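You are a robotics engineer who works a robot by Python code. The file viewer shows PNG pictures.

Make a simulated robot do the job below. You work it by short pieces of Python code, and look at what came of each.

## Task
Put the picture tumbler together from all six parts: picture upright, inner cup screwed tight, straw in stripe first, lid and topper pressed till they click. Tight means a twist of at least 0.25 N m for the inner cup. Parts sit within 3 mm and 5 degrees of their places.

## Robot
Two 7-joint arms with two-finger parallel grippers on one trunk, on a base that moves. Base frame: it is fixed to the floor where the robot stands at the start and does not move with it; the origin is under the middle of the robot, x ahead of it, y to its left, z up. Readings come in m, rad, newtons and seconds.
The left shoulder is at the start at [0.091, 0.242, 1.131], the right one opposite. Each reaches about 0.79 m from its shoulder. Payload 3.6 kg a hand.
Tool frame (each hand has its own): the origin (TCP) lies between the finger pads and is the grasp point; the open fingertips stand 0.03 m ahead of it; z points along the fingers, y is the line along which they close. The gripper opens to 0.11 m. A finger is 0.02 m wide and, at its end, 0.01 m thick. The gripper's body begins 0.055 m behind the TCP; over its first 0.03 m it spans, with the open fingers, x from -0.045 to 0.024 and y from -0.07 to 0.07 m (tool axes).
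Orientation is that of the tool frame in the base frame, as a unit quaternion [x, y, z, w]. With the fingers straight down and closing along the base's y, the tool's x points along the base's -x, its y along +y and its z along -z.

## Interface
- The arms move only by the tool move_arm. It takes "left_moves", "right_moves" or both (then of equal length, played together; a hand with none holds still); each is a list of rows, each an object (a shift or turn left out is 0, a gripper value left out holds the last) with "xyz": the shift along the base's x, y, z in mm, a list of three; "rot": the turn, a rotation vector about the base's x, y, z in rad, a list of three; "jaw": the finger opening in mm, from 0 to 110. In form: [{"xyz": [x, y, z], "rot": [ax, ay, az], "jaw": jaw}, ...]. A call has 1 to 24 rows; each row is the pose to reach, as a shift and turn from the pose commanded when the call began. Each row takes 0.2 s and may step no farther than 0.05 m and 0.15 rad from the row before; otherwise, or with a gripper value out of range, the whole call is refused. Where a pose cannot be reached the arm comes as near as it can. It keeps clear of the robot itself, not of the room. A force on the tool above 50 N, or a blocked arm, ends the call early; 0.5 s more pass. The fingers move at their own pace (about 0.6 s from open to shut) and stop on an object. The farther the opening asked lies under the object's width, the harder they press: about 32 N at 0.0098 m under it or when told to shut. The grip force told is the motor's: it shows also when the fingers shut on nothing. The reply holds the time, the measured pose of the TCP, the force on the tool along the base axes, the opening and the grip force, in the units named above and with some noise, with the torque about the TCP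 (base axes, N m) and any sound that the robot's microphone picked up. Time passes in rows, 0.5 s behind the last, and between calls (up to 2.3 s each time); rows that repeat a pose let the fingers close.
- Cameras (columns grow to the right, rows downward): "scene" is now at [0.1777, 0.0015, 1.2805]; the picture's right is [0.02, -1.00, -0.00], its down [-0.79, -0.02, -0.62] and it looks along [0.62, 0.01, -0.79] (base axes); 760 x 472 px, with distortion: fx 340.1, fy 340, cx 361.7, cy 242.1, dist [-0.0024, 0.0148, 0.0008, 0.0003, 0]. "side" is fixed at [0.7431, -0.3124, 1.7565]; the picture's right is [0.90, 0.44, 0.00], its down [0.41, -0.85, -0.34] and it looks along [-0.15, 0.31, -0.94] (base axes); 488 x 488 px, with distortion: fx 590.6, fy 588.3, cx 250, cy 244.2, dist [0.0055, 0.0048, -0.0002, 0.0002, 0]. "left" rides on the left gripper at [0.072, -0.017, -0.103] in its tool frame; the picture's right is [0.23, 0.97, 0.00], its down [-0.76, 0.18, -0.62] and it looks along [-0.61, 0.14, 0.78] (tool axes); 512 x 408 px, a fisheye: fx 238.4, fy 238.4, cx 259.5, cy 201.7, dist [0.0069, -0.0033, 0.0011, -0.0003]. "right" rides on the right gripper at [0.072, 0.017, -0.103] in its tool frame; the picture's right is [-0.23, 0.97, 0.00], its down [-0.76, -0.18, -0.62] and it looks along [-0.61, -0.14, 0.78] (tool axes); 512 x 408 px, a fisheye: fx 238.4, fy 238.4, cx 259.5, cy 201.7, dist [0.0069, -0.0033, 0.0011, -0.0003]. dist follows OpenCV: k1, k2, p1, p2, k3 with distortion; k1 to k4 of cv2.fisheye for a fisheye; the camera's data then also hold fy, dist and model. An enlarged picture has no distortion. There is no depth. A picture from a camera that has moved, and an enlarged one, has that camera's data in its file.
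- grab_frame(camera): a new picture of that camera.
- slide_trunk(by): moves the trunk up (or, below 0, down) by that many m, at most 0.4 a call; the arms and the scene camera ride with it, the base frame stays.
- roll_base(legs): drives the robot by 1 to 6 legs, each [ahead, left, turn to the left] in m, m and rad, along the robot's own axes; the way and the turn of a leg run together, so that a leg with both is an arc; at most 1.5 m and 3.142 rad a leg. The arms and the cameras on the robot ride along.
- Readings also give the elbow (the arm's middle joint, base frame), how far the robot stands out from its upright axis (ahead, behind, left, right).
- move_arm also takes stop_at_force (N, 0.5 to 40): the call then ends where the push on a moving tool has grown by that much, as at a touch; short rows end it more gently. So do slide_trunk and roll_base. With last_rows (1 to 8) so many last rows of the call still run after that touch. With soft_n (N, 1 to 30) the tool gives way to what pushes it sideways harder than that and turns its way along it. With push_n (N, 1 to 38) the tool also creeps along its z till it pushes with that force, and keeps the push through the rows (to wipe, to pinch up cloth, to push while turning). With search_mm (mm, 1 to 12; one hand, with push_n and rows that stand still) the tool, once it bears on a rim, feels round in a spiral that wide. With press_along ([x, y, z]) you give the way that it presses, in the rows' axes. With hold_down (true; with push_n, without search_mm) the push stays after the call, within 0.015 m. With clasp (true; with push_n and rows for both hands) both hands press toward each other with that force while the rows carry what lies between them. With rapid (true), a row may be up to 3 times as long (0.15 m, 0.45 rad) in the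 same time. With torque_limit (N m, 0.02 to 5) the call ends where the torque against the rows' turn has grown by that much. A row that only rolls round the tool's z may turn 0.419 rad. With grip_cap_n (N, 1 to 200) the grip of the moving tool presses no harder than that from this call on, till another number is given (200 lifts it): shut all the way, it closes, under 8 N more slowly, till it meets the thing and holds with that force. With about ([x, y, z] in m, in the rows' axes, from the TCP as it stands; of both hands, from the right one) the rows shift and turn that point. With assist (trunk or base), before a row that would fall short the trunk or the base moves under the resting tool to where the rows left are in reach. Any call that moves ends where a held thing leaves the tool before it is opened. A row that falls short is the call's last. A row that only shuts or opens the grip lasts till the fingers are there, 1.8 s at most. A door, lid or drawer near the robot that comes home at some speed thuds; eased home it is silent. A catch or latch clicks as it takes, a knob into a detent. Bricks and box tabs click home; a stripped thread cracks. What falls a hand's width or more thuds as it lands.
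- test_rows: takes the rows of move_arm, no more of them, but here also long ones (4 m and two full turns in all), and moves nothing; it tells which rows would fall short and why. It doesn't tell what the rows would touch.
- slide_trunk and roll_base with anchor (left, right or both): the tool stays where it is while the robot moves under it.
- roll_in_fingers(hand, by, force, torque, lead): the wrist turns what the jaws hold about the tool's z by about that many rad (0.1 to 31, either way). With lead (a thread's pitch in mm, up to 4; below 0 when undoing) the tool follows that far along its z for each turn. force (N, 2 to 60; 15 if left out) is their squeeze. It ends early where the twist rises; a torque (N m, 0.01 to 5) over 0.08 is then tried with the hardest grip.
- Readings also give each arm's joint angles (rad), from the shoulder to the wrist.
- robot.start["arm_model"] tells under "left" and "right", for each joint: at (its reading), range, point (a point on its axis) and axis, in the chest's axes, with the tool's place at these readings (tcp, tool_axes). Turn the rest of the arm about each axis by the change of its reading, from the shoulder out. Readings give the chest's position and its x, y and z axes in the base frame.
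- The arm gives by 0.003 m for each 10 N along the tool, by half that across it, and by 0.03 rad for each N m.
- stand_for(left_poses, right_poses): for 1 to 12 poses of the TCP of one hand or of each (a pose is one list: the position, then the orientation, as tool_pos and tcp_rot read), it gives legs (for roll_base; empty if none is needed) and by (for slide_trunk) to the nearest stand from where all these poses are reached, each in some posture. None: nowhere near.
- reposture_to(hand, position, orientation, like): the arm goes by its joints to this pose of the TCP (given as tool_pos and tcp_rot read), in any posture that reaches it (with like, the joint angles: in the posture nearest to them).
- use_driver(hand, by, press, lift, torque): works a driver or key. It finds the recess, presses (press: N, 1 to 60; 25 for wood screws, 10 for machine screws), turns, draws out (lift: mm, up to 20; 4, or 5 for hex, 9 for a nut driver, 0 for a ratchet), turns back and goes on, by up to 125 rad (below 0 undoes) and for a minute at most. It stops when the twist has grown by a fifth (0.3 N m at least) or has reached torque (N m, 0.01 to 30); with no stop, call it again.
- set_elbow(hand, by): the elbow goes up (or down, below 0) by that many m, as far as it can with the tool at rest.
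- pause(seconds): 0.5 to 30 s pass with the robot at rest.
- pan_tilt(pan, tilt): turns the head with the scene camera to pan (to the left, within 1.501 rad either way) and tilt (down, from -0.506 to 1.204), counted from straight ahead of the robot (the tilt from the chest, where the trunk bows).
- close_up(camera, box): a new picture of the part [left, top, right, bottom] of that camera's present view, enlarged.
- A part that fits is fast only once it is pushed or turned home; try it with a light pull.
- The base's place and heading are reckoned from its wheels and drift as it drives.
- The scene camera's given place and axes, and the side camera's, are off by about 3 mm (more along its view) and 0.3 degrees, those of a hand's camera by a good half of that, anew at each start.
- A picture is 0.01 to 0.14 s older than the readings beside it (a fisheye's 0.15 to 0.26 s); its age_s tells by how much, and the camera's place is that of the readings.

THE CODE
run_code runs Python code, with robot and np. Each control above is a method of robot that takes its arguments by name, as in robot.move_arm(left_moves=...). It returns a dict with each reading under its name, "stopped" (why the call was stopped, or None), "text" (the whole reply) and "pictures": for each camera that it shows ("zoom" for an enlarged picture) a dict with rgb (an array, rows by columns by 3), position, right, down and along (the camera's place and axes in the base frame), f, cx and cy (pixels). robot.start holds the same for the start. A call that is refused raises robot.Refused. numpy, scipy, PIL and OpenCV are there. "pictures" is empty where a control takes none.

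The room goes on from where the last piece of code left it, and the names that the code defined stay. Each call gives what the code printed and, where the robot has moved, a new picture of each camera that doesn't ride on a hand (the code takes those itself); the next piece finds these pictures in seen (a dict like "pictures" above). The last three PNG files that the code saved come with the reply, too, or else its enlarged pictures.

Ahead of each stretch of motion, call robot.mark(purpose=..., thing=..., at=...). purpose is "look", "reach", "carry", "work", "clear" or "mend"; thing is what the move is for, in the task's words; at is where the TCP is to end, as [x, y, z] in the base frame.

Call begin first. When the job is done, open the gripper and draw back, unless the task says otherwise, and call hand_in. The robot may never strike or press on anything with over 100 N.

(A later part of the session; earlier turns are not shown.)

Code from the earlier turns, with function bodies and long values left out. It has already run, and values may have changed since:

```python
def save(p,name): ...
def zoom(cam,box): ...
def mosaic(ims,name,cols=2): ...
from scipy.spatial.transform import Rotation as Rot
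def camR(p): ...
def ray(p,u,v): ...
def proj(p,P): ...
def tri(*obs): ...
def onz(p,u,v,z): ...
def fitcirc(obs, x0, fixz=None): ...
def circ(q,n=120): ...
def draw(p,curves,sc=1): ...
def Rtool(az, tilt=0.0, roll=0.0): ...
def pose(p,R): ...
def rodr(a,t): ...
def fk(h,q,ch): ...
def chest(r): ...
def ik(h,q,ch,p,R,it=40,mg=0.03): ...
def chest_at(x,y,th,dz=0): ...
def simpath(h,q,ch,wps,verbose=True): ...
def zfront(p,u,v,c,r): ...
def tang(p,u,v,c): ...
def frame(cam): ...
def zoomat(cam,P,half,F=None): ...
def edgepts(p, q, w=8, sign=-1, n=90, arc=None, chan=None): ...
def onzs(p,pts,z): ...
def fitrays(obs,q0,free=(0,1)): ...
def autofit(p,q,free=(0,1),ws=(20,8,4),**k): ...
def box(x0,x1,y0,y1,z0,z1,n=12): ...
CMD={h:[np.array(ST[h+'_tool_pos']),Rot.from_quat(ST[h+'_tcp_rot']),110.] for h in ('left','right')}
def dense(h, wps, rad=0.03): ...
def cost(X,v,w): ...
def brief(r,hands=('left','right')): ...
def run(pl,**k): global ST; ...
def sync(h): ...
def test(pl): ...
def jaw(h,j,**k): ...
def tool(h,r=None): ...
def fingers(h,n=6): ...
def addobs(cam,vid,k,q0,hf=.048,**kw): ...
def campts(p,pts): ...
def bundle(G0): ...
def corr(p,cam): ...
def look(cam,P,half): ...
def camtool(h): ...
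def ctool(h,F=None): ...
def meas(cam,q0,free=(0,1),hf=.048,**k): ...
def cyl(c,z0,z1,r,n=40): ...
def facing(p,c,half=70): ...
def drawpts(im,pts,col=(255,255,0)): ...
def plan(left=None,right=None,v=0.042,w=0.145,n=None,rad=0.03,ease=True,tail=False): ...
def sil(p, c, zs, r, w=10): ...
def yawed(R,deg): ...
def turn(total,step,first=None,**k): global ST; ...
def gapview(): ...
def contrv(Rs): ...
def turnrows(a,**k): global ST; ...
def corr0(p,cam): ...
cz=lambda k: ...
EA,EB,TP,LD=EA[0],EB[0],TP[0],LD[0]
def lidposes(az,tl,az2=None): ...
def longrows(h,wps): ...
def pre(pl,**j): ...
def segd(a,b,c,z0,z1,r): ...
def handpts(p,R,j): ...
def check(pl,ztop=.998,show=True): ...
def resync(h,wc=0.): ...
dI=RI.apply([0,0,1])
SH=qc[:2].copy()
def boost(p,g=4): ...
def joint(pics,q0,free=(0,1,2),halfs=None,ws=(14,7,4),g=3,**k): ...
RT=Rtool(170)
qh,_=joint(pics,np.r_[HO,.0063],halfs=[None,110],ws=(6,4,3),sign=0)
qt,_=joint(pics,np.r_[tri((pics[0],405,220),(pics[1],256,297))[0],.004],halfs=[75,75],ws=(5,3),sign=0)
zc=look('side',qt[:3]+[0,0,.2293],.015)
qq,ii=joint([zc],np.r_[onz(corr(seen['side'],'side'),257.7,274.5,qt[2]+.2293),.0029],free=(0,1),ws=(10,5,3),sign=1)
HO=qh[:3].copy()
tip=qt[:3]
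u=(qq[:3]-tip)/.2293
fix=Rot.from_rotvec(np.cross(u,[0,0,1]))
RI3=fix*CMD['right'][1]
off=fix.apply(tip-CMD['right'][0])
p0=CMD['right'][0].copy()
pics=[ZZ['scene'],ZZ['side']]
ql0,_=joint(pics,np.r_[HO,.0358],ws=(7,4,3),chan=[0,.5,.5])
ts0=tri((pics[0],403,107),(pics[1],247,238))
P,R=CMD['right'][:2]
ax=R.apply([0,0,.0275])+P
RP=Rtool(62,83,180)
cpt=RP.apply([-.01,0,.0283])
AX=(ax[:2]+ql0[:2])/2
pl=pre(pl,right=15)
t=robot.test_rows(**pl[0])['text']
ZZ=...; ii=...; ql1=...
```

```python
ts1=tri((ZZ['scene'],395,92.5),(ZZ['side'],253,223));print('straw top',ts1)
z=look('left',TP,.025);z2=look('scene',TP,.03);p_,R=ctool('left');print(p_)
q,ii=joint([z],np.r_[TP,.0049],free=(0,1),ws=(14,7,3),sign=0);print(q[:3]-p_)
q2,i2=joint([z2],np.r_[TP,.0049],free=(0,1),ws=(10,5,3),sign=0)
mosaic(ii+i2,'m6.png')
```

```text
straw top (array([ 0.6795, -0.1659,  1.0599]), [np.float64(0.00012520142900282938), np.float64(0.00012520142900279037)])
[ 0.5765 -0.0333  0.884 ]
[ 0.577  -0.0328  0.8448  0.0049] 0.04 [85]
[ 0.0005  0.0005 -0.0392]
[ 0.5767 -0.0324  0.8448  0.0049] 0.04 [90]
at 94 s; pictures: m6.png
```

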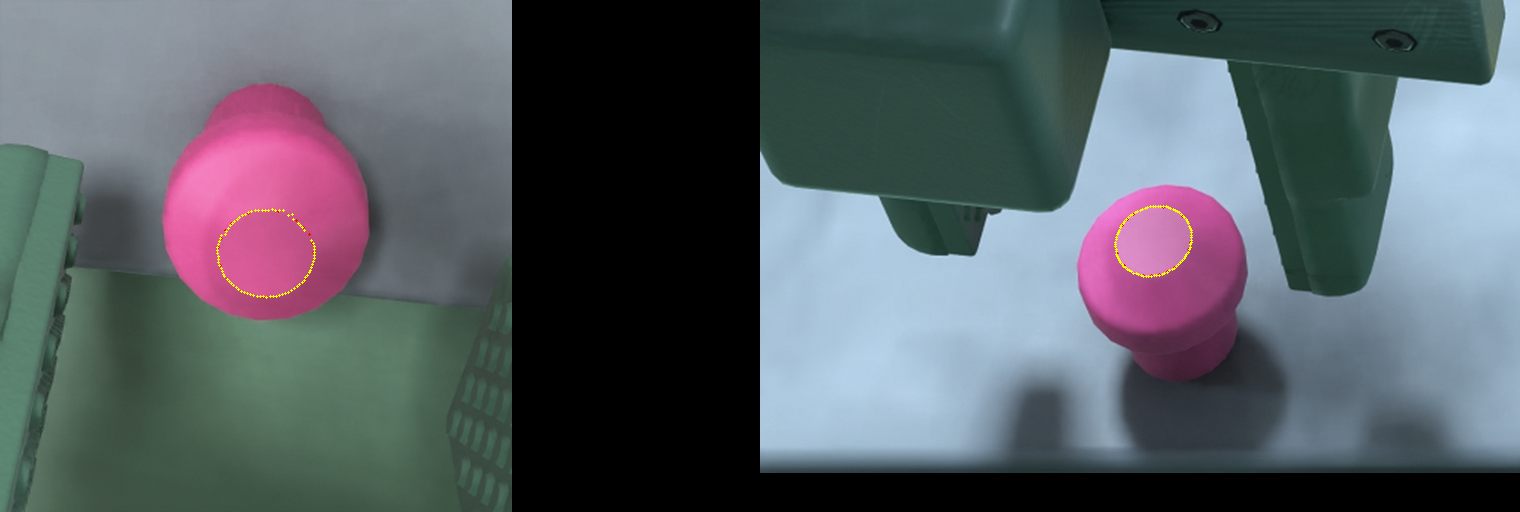

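```python
resync('left',1);resync('right');pR=CMD['right'][0]
xy=CMD['left'][0][:2]+[.0002,.0004]
robot.mark(purpose='reach',thing='topper',at=[float(xy[0]),float(xy[1]),.8595])
run(plan(left=[(np.r_[xy,.8595],RT,32)],right=[(pR+[0,0,.0055],None,15,.001),(pR+[0,0,.007]+.003*dI,None,15)],v=.014))
jaw('left',0,grip_cap_n=20)
resync('right')
z=look('left',TP,.025);z2=look('side',TP,.03);p_,R=ctool('left')
q,ii=joint([z],np.r_[TP,.0049],free=(0,1),ws=(14,7,3),sign=0);tt=R.inv().apply(q[:3]-p_);print('topper top in tool',tt)
mosaic(ii+[z2['rgb'],look('scene',HO+[0,0,.012],.05)['rgb'],look('right',TP,.03)['rgb']],'m6.png')
ST_=ts1[0]
pl=plan(left=[(np.r_[xy+[.008,-.01],1.09],None,None,.08),(np.r_[ST_[:2]+[-.018,.024],1.128],None,None,.03),(np.r_[ST_[:2],1.109],None,None)],tail=True);test(pl);check(pl,1.009)
rows=pl[0]['left_moves'];last=rows[-1];print(robot.test_rows(left_moves=rows+[dict(last,xyz=[last['xyz'][0],last['xyz'][1],last['xyz'][2]-d]) for d in (10,20,25,30)])['text'])
```

```text
time_s: 95.5|left joints allow a turn about the tool's z of: [2.094, -4.189]|right joints allow a turn about the tool's z of: [4.363, -4.014] | stopped: None
  left [ 0.5774 -0.0335  0.8575] d_mm [ 0.7 -0.8 -2. ] drot [ 0.001 -0.006  0.   ] F [-0.1, 0.0, 0.9] M [-0.02, -0.01, -0.01] w 0.0324 gf 0.0 q [ 1.63  0.56 -1.73  2.14  1.87 -1.73 -1.1 ] elb [0.59 0.25 1.09]
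  right [ 0.6681 -0.1908  1.0205] d_mm [ 1.5 -2.5 -5.9] drot [-0.014  0.016  0.   ] F [-0.3, -1.5, 8.4] M [0.2, -0.05, 0.01] w 0.0147 gf 0.5 q [ 1.14  0.92 -1.16  2.14 -1.8   0.26 -0.27] elb [ 0.42 -0.59  1.01]
time_s: 96.2|left joints allow a turn about the tool's z of: [2.094, -4.189] | stopped: None
  left [ 0.5773 -0.0334  0.858 ] d_mm [ 0.6 -0.7 -1.5] drot [ 0.002 -0.004  0.   ] F [0.6, 0.0, 0.5] M [0.0, -0.01, 0.01] w 0.0207 gf 15.3 q [ 1.63  0.56 -1.73  2.14  1.88 -1.73 -1.1 ] elb [0.6  0.25 1.09]
  right [ 0.668  -0.1907  1.0205] d_mm [ 1.4 -2.4 -5.9] drot [-0.014  0.018  0.003] F [-1.6, -2.0, 7.3] M [0.19, -0.07, 0.03] w 0.0147 gf 0.2 q [ 1.14  0.92 -1.16  2.14 -1.8   0.26 -0.27] elb [ 0.42 -0.59  1.01]
[ 0.5766 -0.032   0.8448  0.0049] 0.11 [38]
topper top in tool [-0.0017 -0.0012  0.0137]
rows [11] every row is in reach
0 l [ 0.578 -0.034  0.884] e0 hand 43 fore 145 | r [ 0.667 -0.19   1.021] e0 hand 0 fore 181 |  hh 68 ff 257 hf 147
1 l [ 0.579 -0.036  0.926] e0 hand 43 fore 166 | r [ 0.667 -0.19   1.021] e0 hand 0 fore 181 |  hh 67 ff 254 hf 145
2 l [ 0.58  -0.037  0.967] e0 hand 66 fore 193 | r [ 0.667 -0.19   1.021] e0 hand 0 fore 181 |  hh 73 ff 256 hf 151
3 l [ 0.582 -0.039  1.008] e0 hand 84 fore 225 | r [ 0.667 -0.19   1.021] e0 hand 0 fore 181 |  hh 89 ff 264 hf 167
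4 l [ 0.586 -0.044  1.049] e0 hand 100 fore 257 | r [ 0.667 -0.19   1.021] e0 hand 0 fore 181 |  hh 102 ff 275 hf 184
5 l [ 0.598 -0.06   1.084] e0 hand 92 fore 282 | r [ 0.667 -0.19   1.021] e0 hand 0 fore 181 |  hh 101 ff 279 hf 187
6 l [ 0.619 -0.087  1.107] e0 hand 82 fore 294 | r [ 0.667 -0.19   1.021] e0 hand 0 fore 181 |  hh 80 ff 271 hf 181
7 l [ 0.643 -0.119  1.119] e0 hand 80 fore 300 | r [ 0.667 -0.19   1.021] e0 hand 0 fore 181 |  hh 66 ff 259 hf 167
8 l [ 0.668 -0.151  1.121] e0 hand 82 fore 294 | r [ 0.667 -0.19   1.021] e0 hand 0 fore 181 |  hh 62 ff 245 hf 143
9 l [ 0.679 -0.165  1.11 ] e0 hand 71 fore 280 | r [ 0.667 -0.19   1.021] e0 hand 0 fore 181 |  hh 50 ff 231 hf 130
10 l [ 0.679 -0.166  1.109] e0 hand 70 fore 278 | r [ 0.667 -0.19   1.021] e0 hand 0 fore 181 |  hh 49 ff 230 hf 129
every row is in reach
at 96 s; pictures: scene, side, m6.png
```

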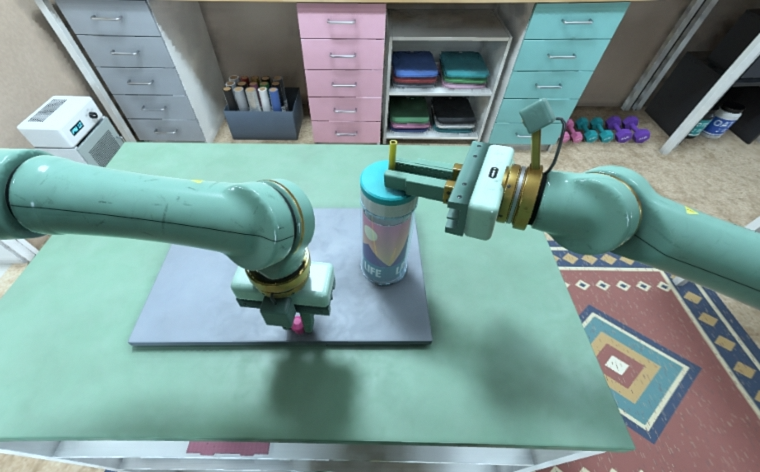

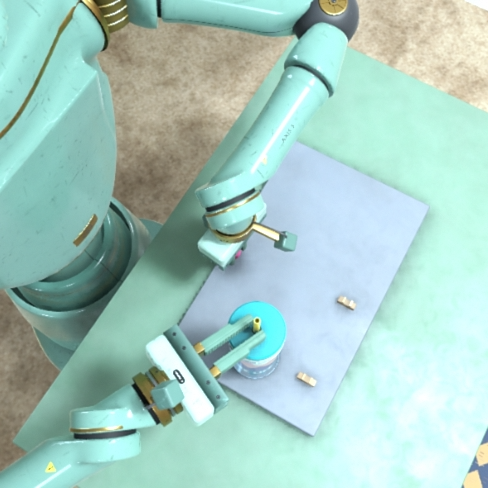

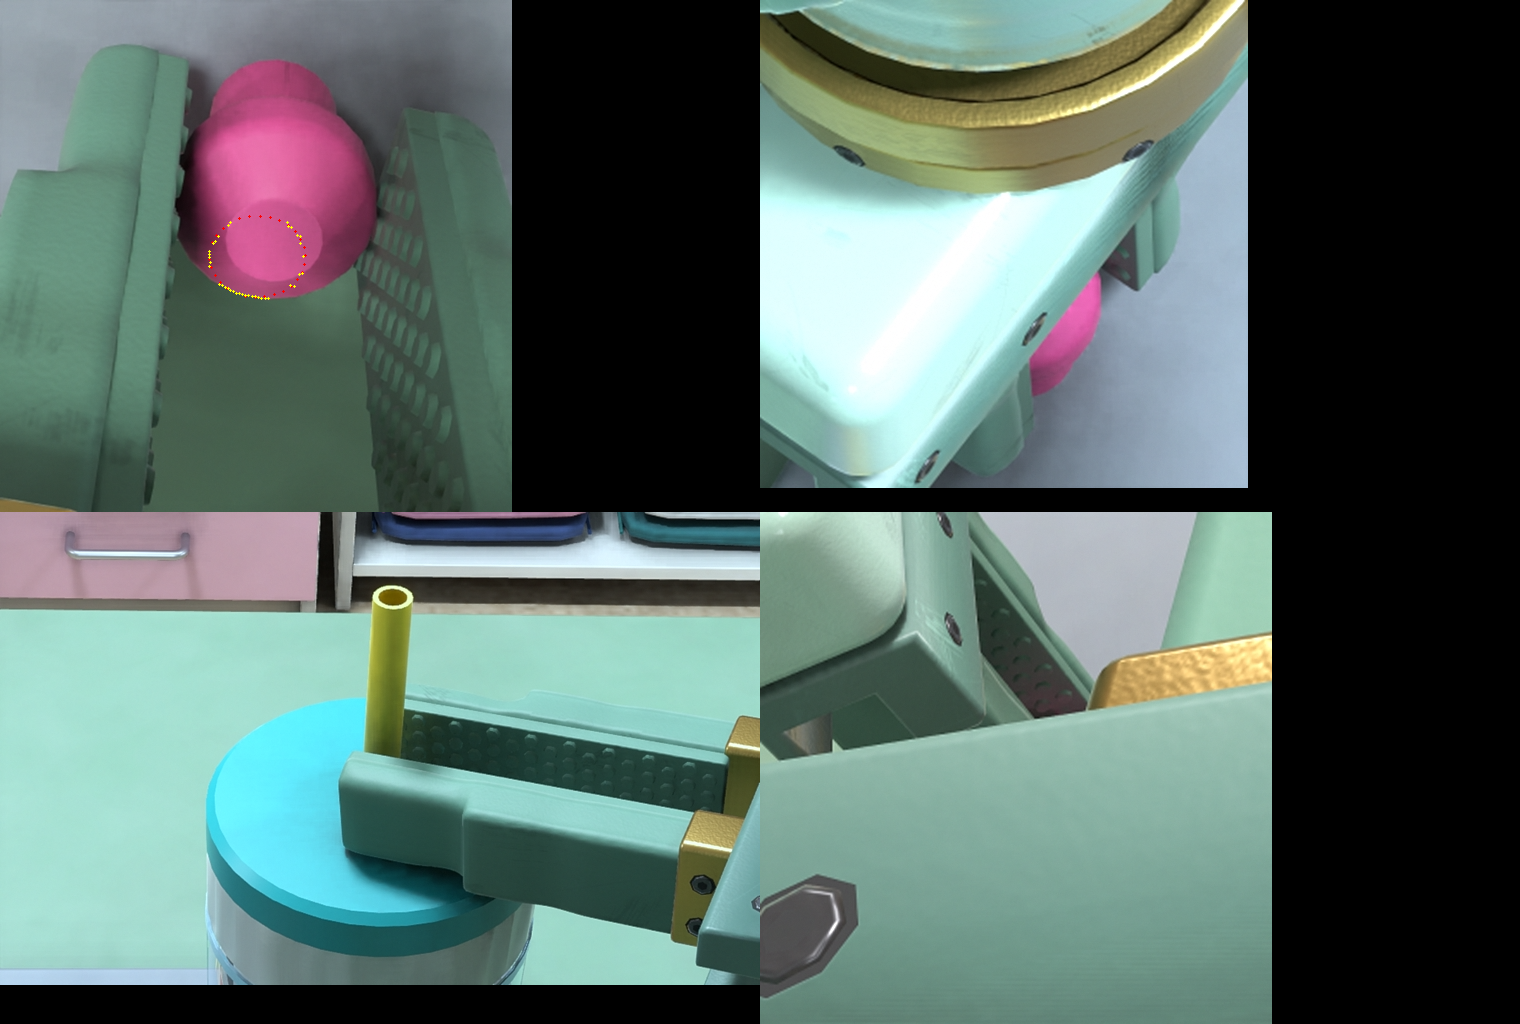

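```python
resync('left',.5);xy=CMD['left'][0][:2];pR=CMD['right'][0]
pl=plan(left=[(np.r_[xy+[.008,-.01],1.09],None,None,.08),(np.r_[ST_[:2]+[-.018,.024],1.128],RT,None,.03),(np.r_[ST_[:2]+[.0005,-.001],1.108],None,None)],tail=True)
n=len(pl[0]['left_moves']);pl[0]['right_moves']=[dict(xyz=[0,0,min(5,2.5*(i+1))],jaw=15) for i in range(n)];pl[1]['right']=[pR+[0,0,.002],CMD['right'][1],15]
robot.mark(purpose='carry',thing='topper',at=[.680,-.166,1.09])
run(pl);resync('right')
ZZ={c:look(c,ST_+[0,0,.008],.022) for c in ('scene','right','left','side')}
mosaic([draw(ZZ[c],[circ(np.r_[ST_,.004],10)]) for c in ZZ],'m6.png')
```

```text
time_s: 98.8|left joints allow a turn about the tool's z of: [2.269, -4.538]|right joints allow a turn about the tool's z of: [4.363, -4.014] | stopped: None
  left [ 0.681  -0.1652  1.1074] d_mm [ 1.   1.7 -0.6] drot [-0.002  0.004 -0.002] F [-0.8, 0.5, 0.0] M [0.02, -0.01, 0.0] w 0.0208 gf 19.4 q [ 2.14  0.07 -1.57  1.28  2.65 -2.1  -1.28] elb [0.6  0.1  1.25]
  right [ 0.6678 -0.1892  1.0219] d_mm [ 0.4  1.  -1.1] drot [-0.007  0.008 -0.002] F [-0.5, 0.1, 0.2] M [0.02, 0.02, -0.02] w 0.0146 gf 0.0 q [ 1.14  0.92 -1.15  2.14 -1.81  0.28 -0.25] elb [ 0.42 -0.59  1.02]
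at 99 s; pictures: scene, side, m6.png
```

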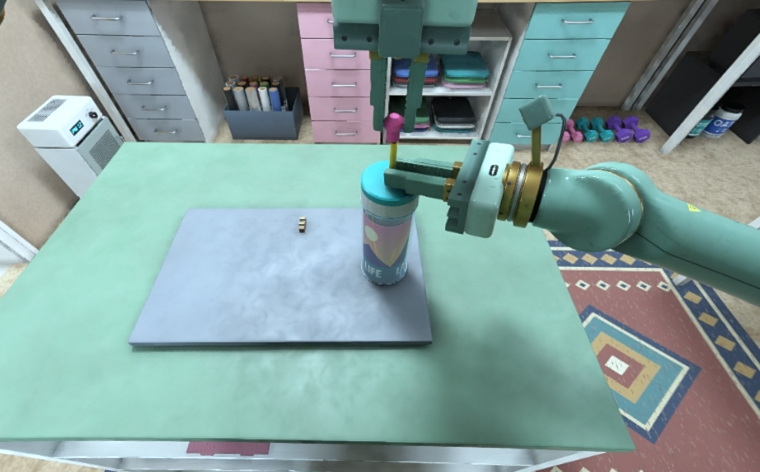

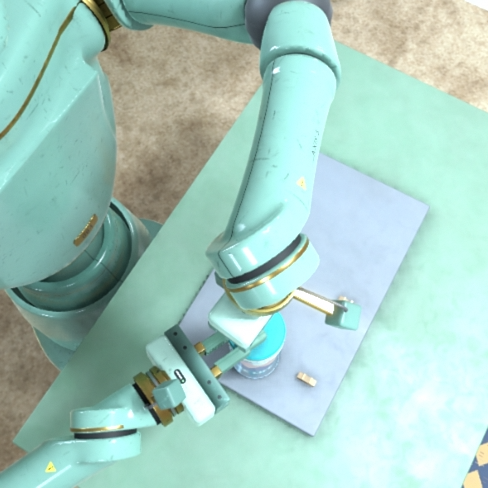

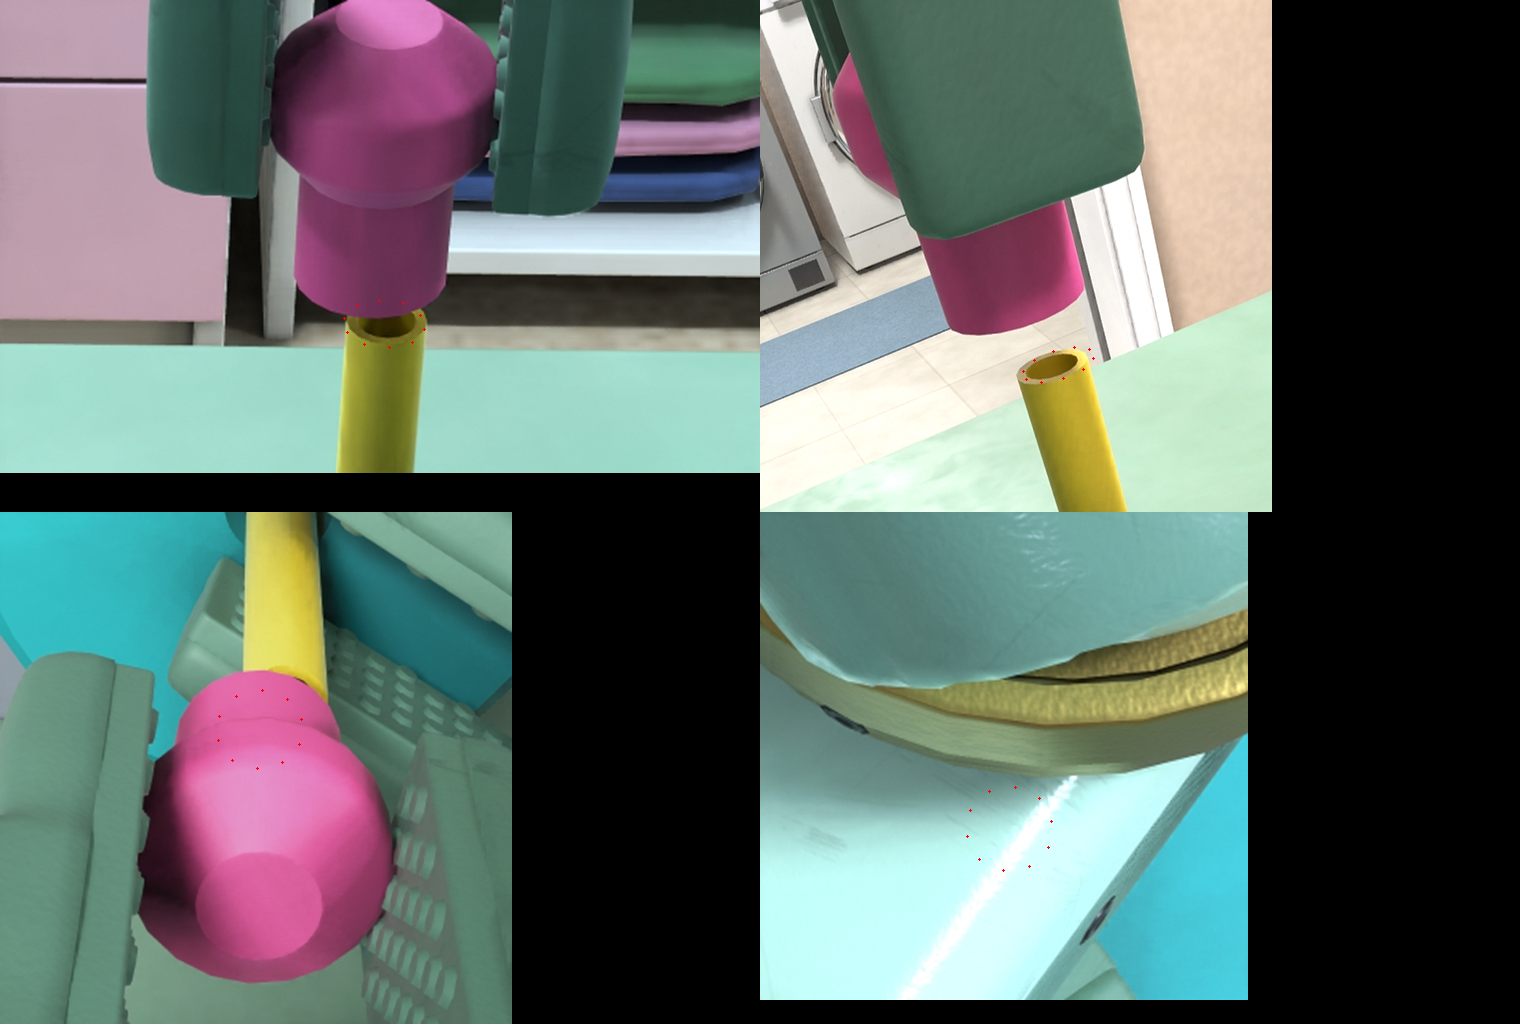

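```python
def anchor(p,u,v,P):
    o,d=ray(p,u,v);p=dict(p);p['position']=o+(P-(o+d*((P-o)@d)));return p
pics=[anchor(ZZ['scene'],386,321,ST_),anchor(ZZ['right'],292,366.5,ST_)]
qb,ii=joint(pics,np.r_[tri((pics[0],370,277),(pics[1],255,304))[0],.0074],halfs=[75,75],ws=(6,4,3),sign=0)
d=qb[:3]-ST_;print(d*1000)
p0=CMD['left'][0].copy();xy=p0[:2]-d[:2]
if np.abs(d[:2]).max()<.004:
    robot.mark(purpose='work',thing='topper',at=[float(xy[0]),float(xy[1]),1.088])
    r=run(plan(left=[(np.r_[xy,p0[2]-.003],None,None,.001),(np.r_[xy,p0[2]-d[2]-.018],None,None)],v=.002,ease=False),stop_at_force=3)
    ZZ={c:look(c,ST_+[0,0,.0],.025) for c in ('scene','right','left')}
    mosaic([draw(ZZ[c],[circ(np.r_[ST_,.004],10)]) for c in ZZ],'m6.png')
```

```text
[ 0.6778 -0.1635  1.0667  0.0074] 0.06 [37, 22]
[-1.679   2.3793  6.7972]
time_s: 101.7|left joints allow a turn about the tool's z of: [2.269, -4.538]|heard: snap|stopped in row 12 (left hand): the force on the tool changed by as much as was asked; the commanded pose now lies on the row's line, as far along as the tool got | stopped: stopped in row 12 (left hand): the force on the tool changed by as much as was asked; the commanded pose now lies on the row's line, as far along as the tool got
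  left [ 0.6821 -0.169   1.0895] d_mm [0.5 0.3 6.3] drot [ 0.001  0.006 -0.002] F [0.6, -0.1, -0.8] M [0.03, 0.0, 0.0] w 0.0208 gf 19.4 q [ 2.1   0.07 -1.57  1.29  2.6  -2.07 -1.28] elb [0.6  0.1  1.23]
  right [ 0.6679 -0.1892  1.0218] d_mm [ 0.1 -0.2 -0. ] drot [ 0.001 -0.001 -0.001] F [-0.3, 0.1, -0.7] M [0.0, 0.03, 0.01] w 0.0146 gf 0.1 q [ 1.14  0.92 -1.15  2.14 -1.81  0.28 -0.25] elb [ 0.42 -0.59  1.02]
at 102 s; pictures: scene, side, m6.png
```

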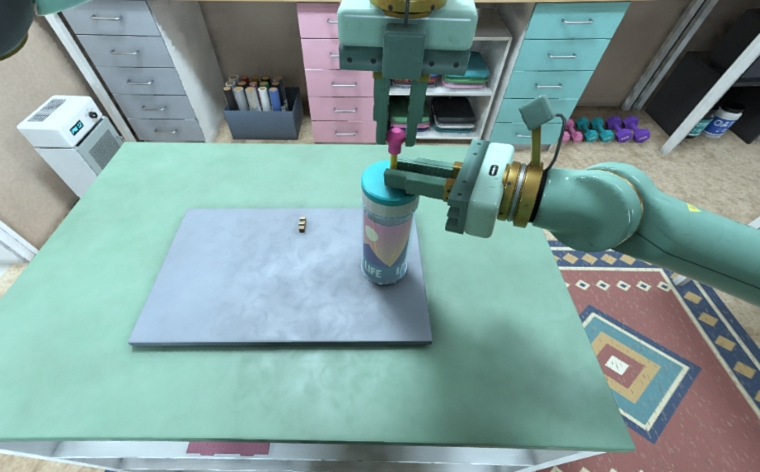

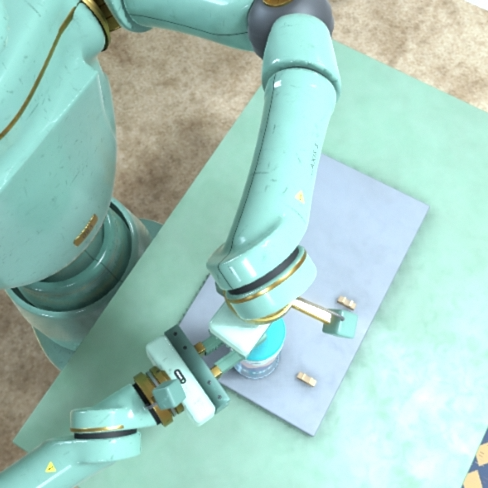

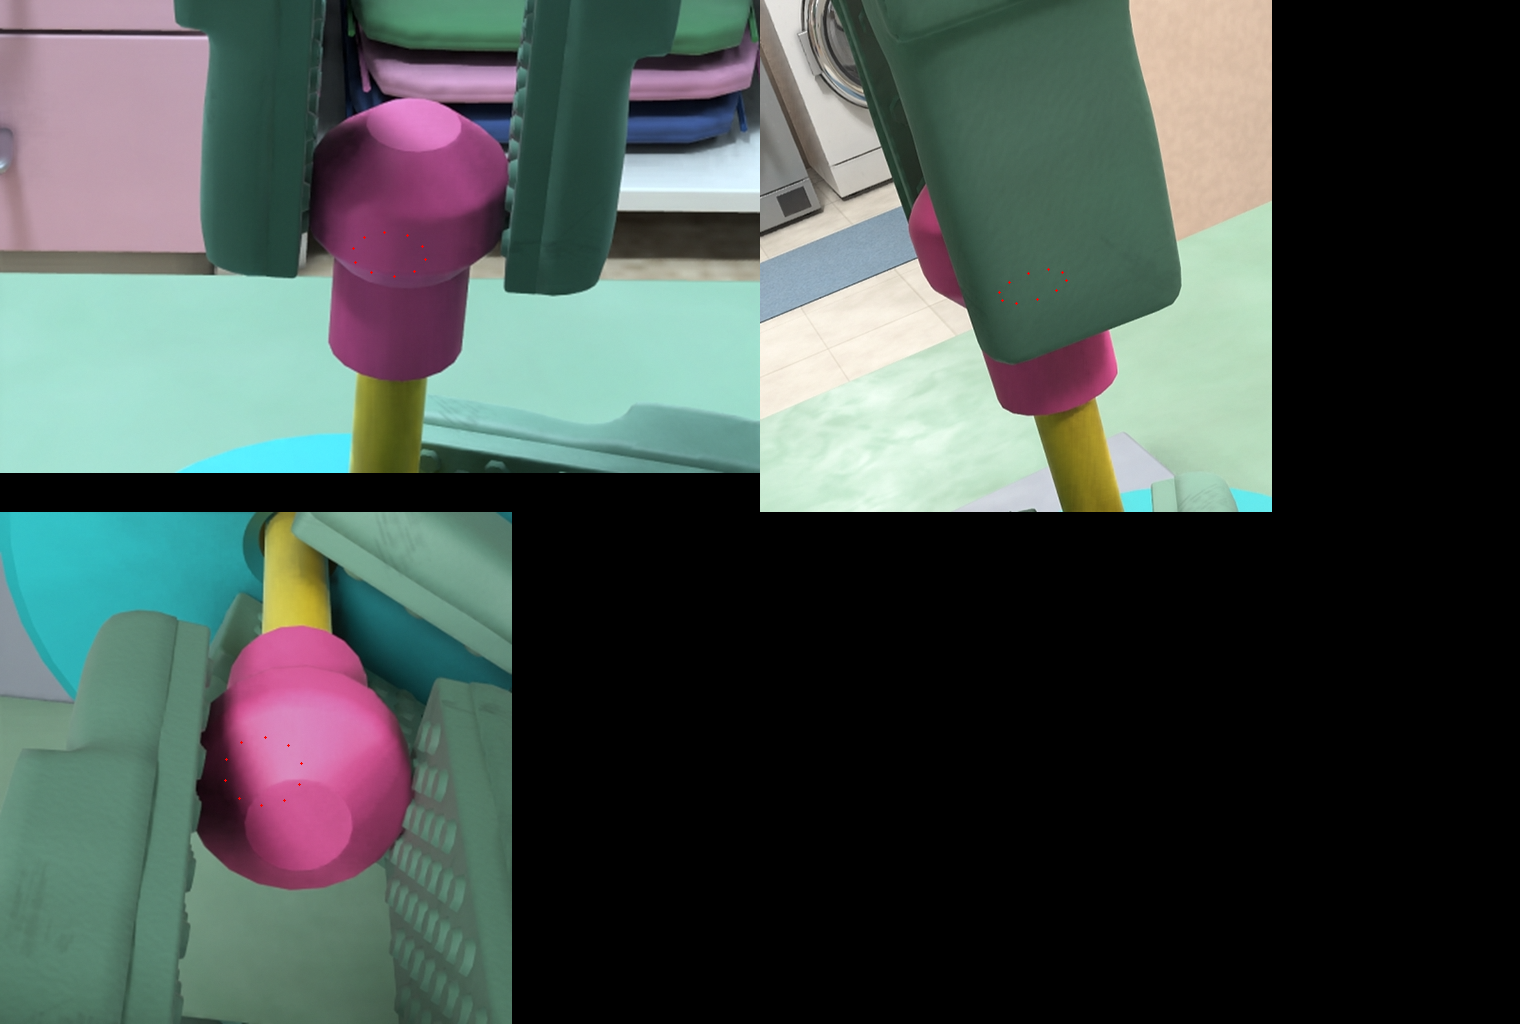

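```python
robot.mark(purpose='work',thing='topper',at=[.681,-.168,1.089])
ST=robot.move_arm(left_moves=[dict(xyz=[-.3,.5,0])]+[dict(xyz=[-.5,1,0])]*3,push_n=7);brief(ST);zp=ST['left_tool_pos'][2]
A={c:look(c,ST_+[0,0,-.015],.03) for c in ('scene','right')}
jaw('right',0,grip_cap_n=10)
ST=robot.move_arm(left_moves=[dict()]*6,push_n=2,press_along=[0,0,1]);brief(ST);print('rise mm',(ST['left_tool_pos'][2]-zp)*1000)
B={c:look(c,ST_+[0,0,-.015],.03) for c in ('scene','right')}
mosaic([draw(X[c],[circ(np.r_[ST_+[0,0,-.012],.0074],16)]) for X in (A,B) for c in X],'m6.png')
```

```text
time_s: 102.7|left joints allow a turn about the tool's z of: [2.269, -4.538] | stopped: None
  left [ 0.6816 -0.1685  1.089 ] d_mm [-0.5  0.5 -0.5] drot [-0.002 -0.004  0.002] F [0.9, 1.2, 7.2] M [0.09, -0.04, 0.03] w 0.0208 gf 18.8 q [ 2.1   0.07 -1.57  1.3   2.6  -2.07 -1.28] elb [0.6  0.1  1.23]
  right [ 0.6677 -0.189   1.0217] d_mm [-0.1 -0.  -0.1] drot [ 0.001 -0.001 -0.001] F [0.3, 0.5, -0.5] M [0.0, -0.03, -0.01] w 0.0146 gf 0.1 q [ 1.14  0.92 -1.15  2.14 -1.81  0.28 -0.26] elb [ 0.42 -0.59  1.02]
time_s: 103.5|right joints allow a turn about the tool's z of: [4.189, -4.014] | stopped: None
  left [ 0.6814 -0.1685  1.0892] d_mm [-0.7  0.5 -0.3] drot [-0.002 -0.004  0.   ] F [-0.5, 1.6, 6.9] M [0.05, -0.04, -0.07] w 0.0208 gf 19.2 q [ 2.1   0.07 -1.57  1.3   2.6  -2.07 -1.28] elb [0.6  0.1  1.23]
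  right [ 0.6677 -0.1893  1.0221] d_mm [-0.1 -0.3  0.3] drot [ 0.    -0.003 -0.005] F [0.3, -0.1, -0.2] M [0.02, 0.04, -0.02] w 0.0068 gf 21.8 q [ 1.14  0.92 -1.15  2.14 -1.84  0.29 -0.24] elb [ 0.42 -0.59  1.02]
time_s: 104.8|left joints allow a turn about the tool's z of: [2.269, -4.538] | stopped: None
  left [ 0.6826 -0.1671  1.0911] d_mm [0.5 1.9 1.6] drot [-0.002 -0.002  0.   ] F [-1.1, -0.5, -3.4] M [0.01, -0.03, 0.01] w 0.0208 gf 18.7 q [ 2.1   0.07 -1.57  1.3   2.6  -2.07 -1.28] elb [0.6  0.1  1.23]
  right [ 0.6699 -0.1896  1.0224] d_mm [ 2.1 -0.6  0.6] drot [ 0.001 -0.004 -0.006] F [2.0, 1.3, 2.7] M [-0.02, 0.06, 0.0] w 0.0067 gf 21.6 q [ 1.14  0.92 -1.14  2.15 -1.84  0.29 -0.23] elb [ 0.42 -0.59  1.02]
rise mm 2.0999999999999908
at 105 s; pictures: scene, side, m6.png
```

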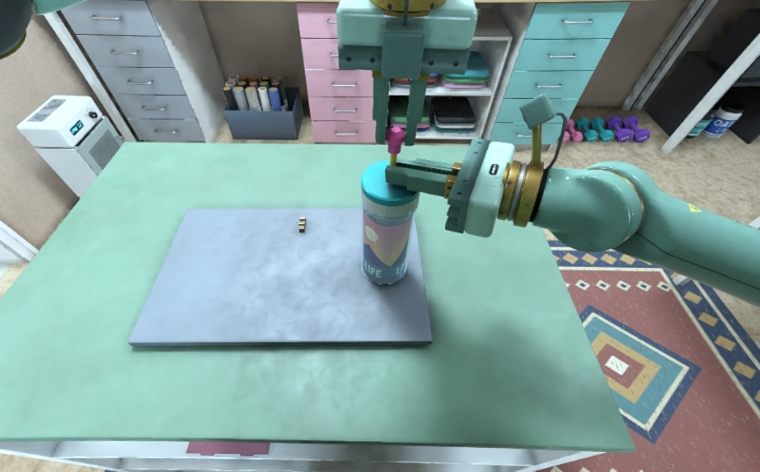

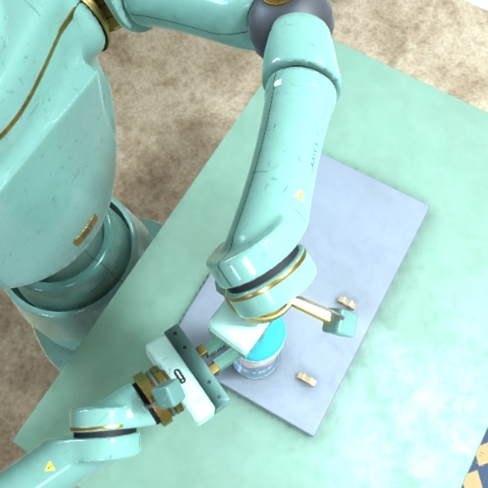

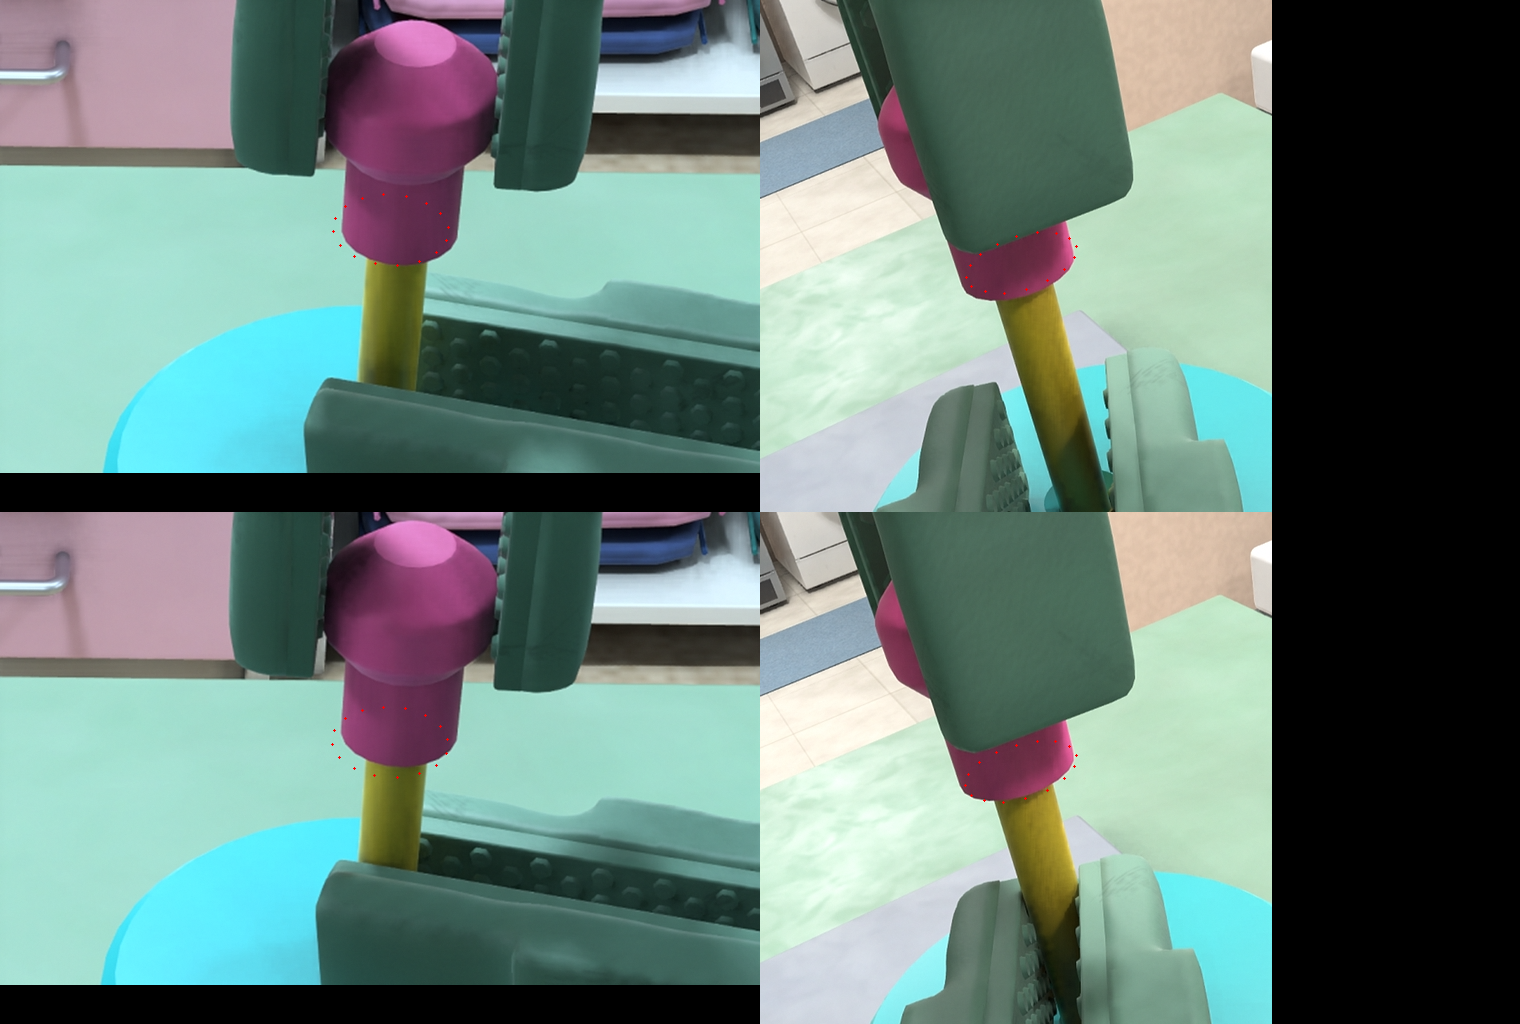

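```python
jaw('right',22)
ST=robot.move_arm(left_moves=[dict(xyz=[-.4,.3,-1])]*4,push_n=7);brief(ST)
resync('left');resync('right');pL=CMD['left'][0];pR=CMD['right'][0]
robot.mark(purpose='clear',thing='picture tumbler',at=[.62,.0,1.16])
jaw('left',44)
pl=plan(left=[(pL+[0,0,.055],None,46,.025),([.62,.0,1.16],None,70)],right=[(pR-.06*dI+[0,0,.012],None,28,.02),(pR-.125*dI+[0,0,.04],None,60)],tail=True)
t=robot.test_rows(**pl[0])['text'];print(t)
if t.startswith('every') and ST['left_grip_width']>.04: run(pl)
zz=[look(c,np.r_[SH,1.03],.06) for c in ('scene','side')]
ql,_=joint(zz,ql1,ws=(8,4,3),chan=[0,.5,.5]);qp,ii=joint(zz,np.r_[ql[:2],1.0748,.0049],ws=(6,4,3),sign=0)
mosaic([look('scene',np.r_[SH,.95],.15)['rgb'],ii[1],ii[0],look('right',np.r_[SH,1.0],.09)['rgb']],'m6.png')
```

```text
time_s: 105.6|right joints allow a turn about the tool's z of: [4.189, -4.014] | stopped: None
  left [ 0.6823 -0.1676  1.0925] d_mm [0.2 1.4 3. ] drot [-0.    -0.002  0.   ] F [0.1, 0.6, 0.2] M [0.02, -0.03, 0.0] w 0.0208 gf 18.7 q [ 2.11  0.07 -1.57  1.3   2.61 -2.07 -1.28] elb [0.6  0.1  1.24]
  right [ 0.6682 -0.1902  1.0216] d_mm [ 0.4 -1.2 -0.2] drot [ 0.003 -0.001  0.001] F [0.1, -0.3, 0.7] M [-0.05, -0.01, -0.01] w 0.0219 gf 0.1 q [ 1.14  0.92 -1.16  2.14 -1.81  0.28 -0.26] elb [ 0.42 -0.59  1.02]
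time_s: 106.5|left joints allow a turn about the tool's z of: [2.269, -4.538] | stopped: None
  left [ 0.6805 -0.1683  1.089 ] d_mm [-1.6  0.7 -0.5] drot [-0.002 -0.004  0.   ] F [0.2, -0.2, 6.5] M [0.0, -0.02, -0.02] w 0.0208 gf 18.9 q [ 2.1   0.07 -1.57  1.31  2.6  -2.07 -1.28] elb [0.6  0.1  1.23]
  right [ 0.668  -0.1901  1.0215] d_mm [ 0.2 -1.1 -0.3] drot [ 0.002 -0.002  0.002] F [-0.5, 0.5, -0.3] M [-0.01, -0.01, 0.02] w 0.0219 gf 0.1 q [ 1.14  0.92 -1.16  2.14 -1.81  0.28 -0.26] elb [ 0.42 -0.59  1.02]
time_s: 107.9|left joints allow a turn about the tool's z of: [2.269, -4.538] | stopped: None
  left [ 0.6812 -0.1678  1.0893] d_mm [ 0.1  1.  -0.5] drot [0.    0.001 0.   ] F [-0.1, 0.3, -0.7] M [-0.01, -0.03, 0.0] w 0.0436 gf 0.0 q [ 2.1   0.08 -1.57  1.31  2.6  -2.07 -1.28] elb [0.6  0.1  1.24]
  right [ 0.6681 -0.1902  1.0217] d_mm [ 0.5 -0.6  0.6] drot [ 0.001 -0.001  0.001] F [0.6, -0.1, -0.6] M [0.05, 0.0, -0.01] w 0.0219 gf 0.0 q [ 1.14  0.92 -1.16  2.14 -1.81  0.28 -0.26] elb [ 0.42 -0.59  1.02]
left hand would fall short: row 7, 8 (row 7: joint 5 at its end (1 is at the shoulder); short by 0.01 m and 0.0 rad; another posture of the arm reaches the last pose; with assist the robot looks for a place from which the rows are in reach)
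[ 0.6812 -0.1652  1.0068  0.0358] 0.2 [34, 35]
[ 0.6812 -0.1667  1.074   0.0049] 0.13 [84, 50]
at 108 s; pictures: scene, side, m6.png
```

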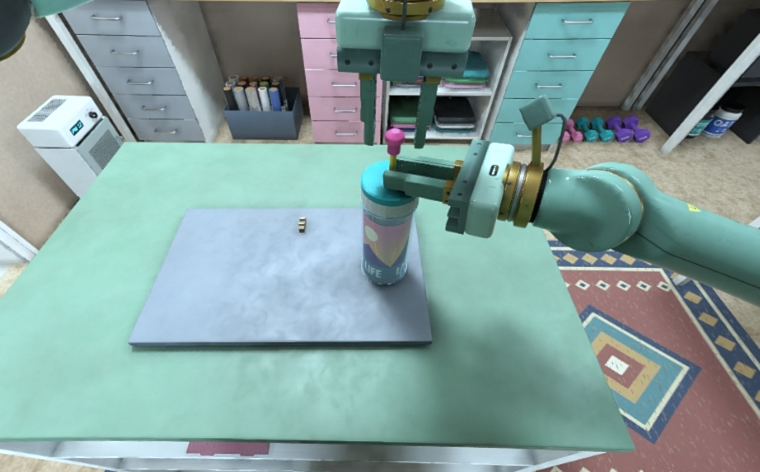

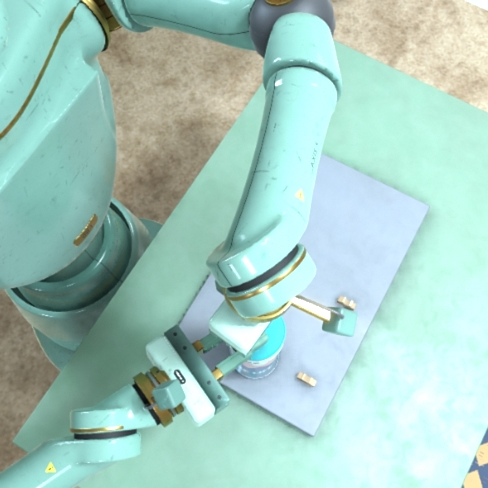

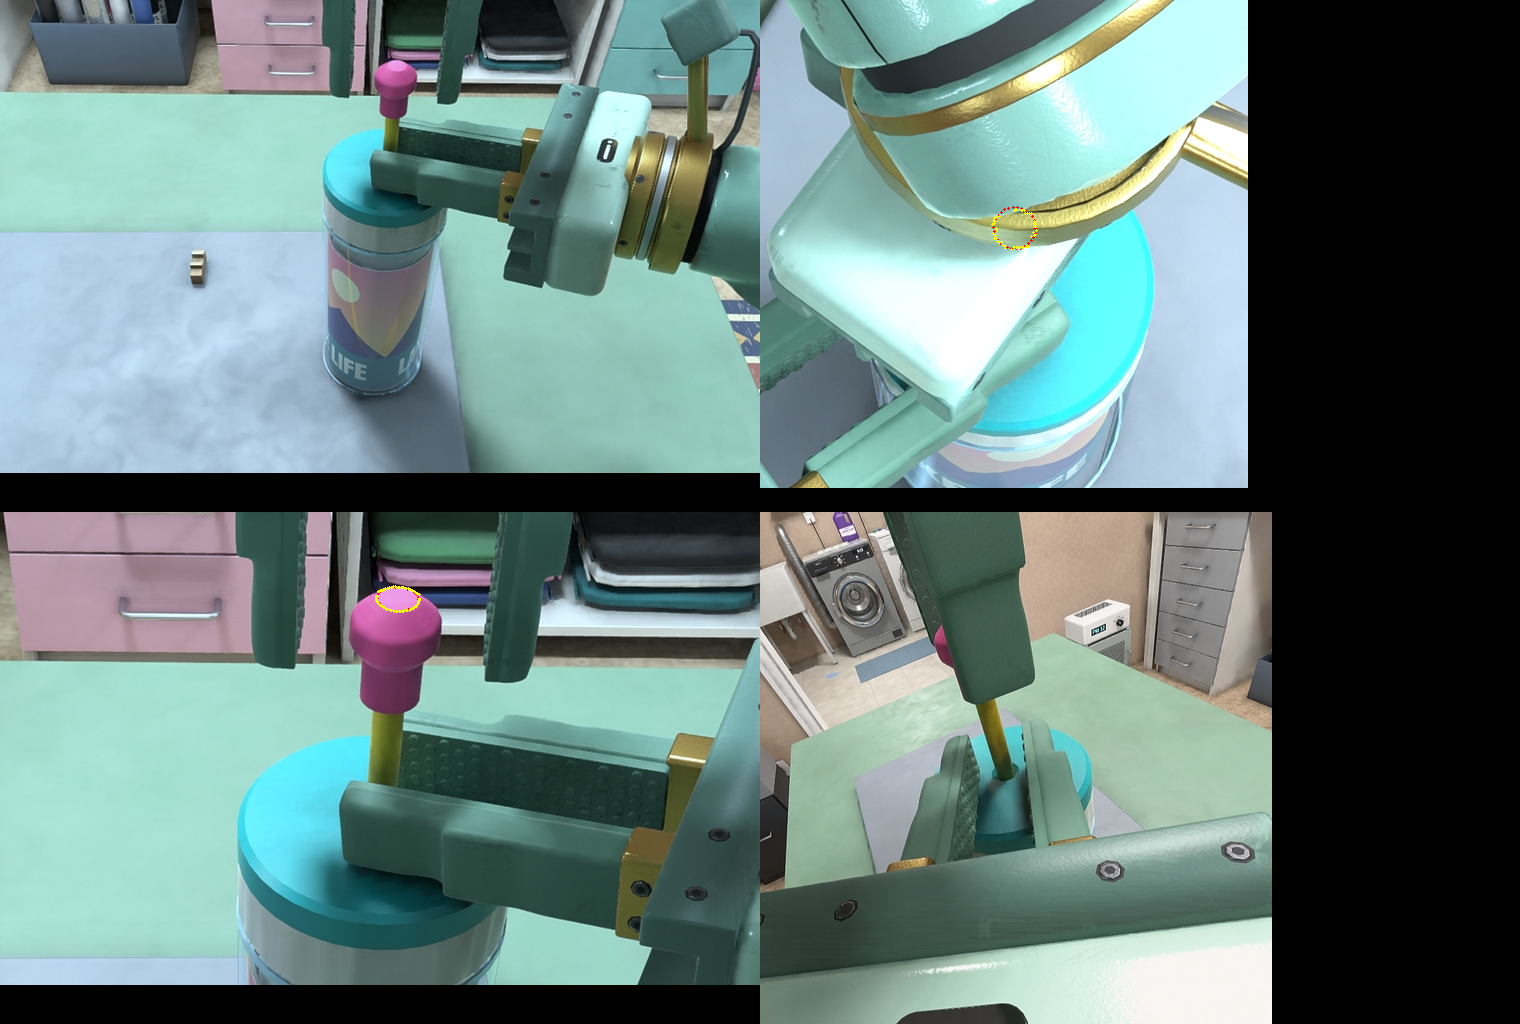

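```python
pl=plan(left=[(pL+[0,0,.055],None,46,.025),([.63,.0,1.125],None,80)],right=[(pR-.06*dI+[0,0,.012],None,28,.02),(pR-.135*dI+[0,0,.04],None,80)],tail=True)
t=robot.test_rows(**pl[0])['text'];print(t)
robot.mark(purpose='clear',thing='picture tumbler',at=[.63,.0,1.125])
if t.startswith('every'): run(pl)
zz=[look(c,np.r_[SH,1.03],.06) for c in ('scene','side')]
ql,_=joint(zz,ql1,ws=(8,4,3),chan=[0,.5,.5]);qp,ii=joint(zz,np.r_[ql[:2],1.0748,.0049],ws=(6,4,3),sign=0)
mosaic([look('scene',np.r_[SH,.95],.13)['rgb'],ii[1],ii[0],look('right',np.r_[SH,1.0],.09)['rgb']],'m6.png')
```

```text
every row is in reach
time_s: 110.6|left joints allow a turn about the tool's z of: [2.094, -4.712]|right joints allow a turn about the tool's z of: [4.712, -2.094] | stopped: None
  left [ 0.6303 -0.0008  1.1208] d_mm [ 0.3 -0.8 -4.2] drot [0.002 0.001 0.002] F [0.3, 0.4, -0.2] M [0.01, 0.01, -0.02] w 0.0797 gf 0.1 q [ 2.22  0.62 -1.55  1.87  2.76 -2.14 -1.2 ] elb [0.56 0.27 1.25]
  right [ 0.6059 -0.3075  1.0631] d_mm [1.7 1.3 2. ] drot [0.002 0.    0.006] F [-0.7, 0.0, -1.0] M [0.02, 0.0, 0.01] w 0.0795 gf 0.1 q [ 0.67  1.35 -0.58  2.3  -0.82  0.45 -1.2 ] elb [ 0.3  -0.65  1.06]
[ 0.6794 -0.1663  1.0085  0.0358] 0.06 [84, 52]
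[ 0.6791 -0.1663  1.0753  0.0049] 0.06 [83, 77]
at 111 s; pictures: scene, side, m6.png
```

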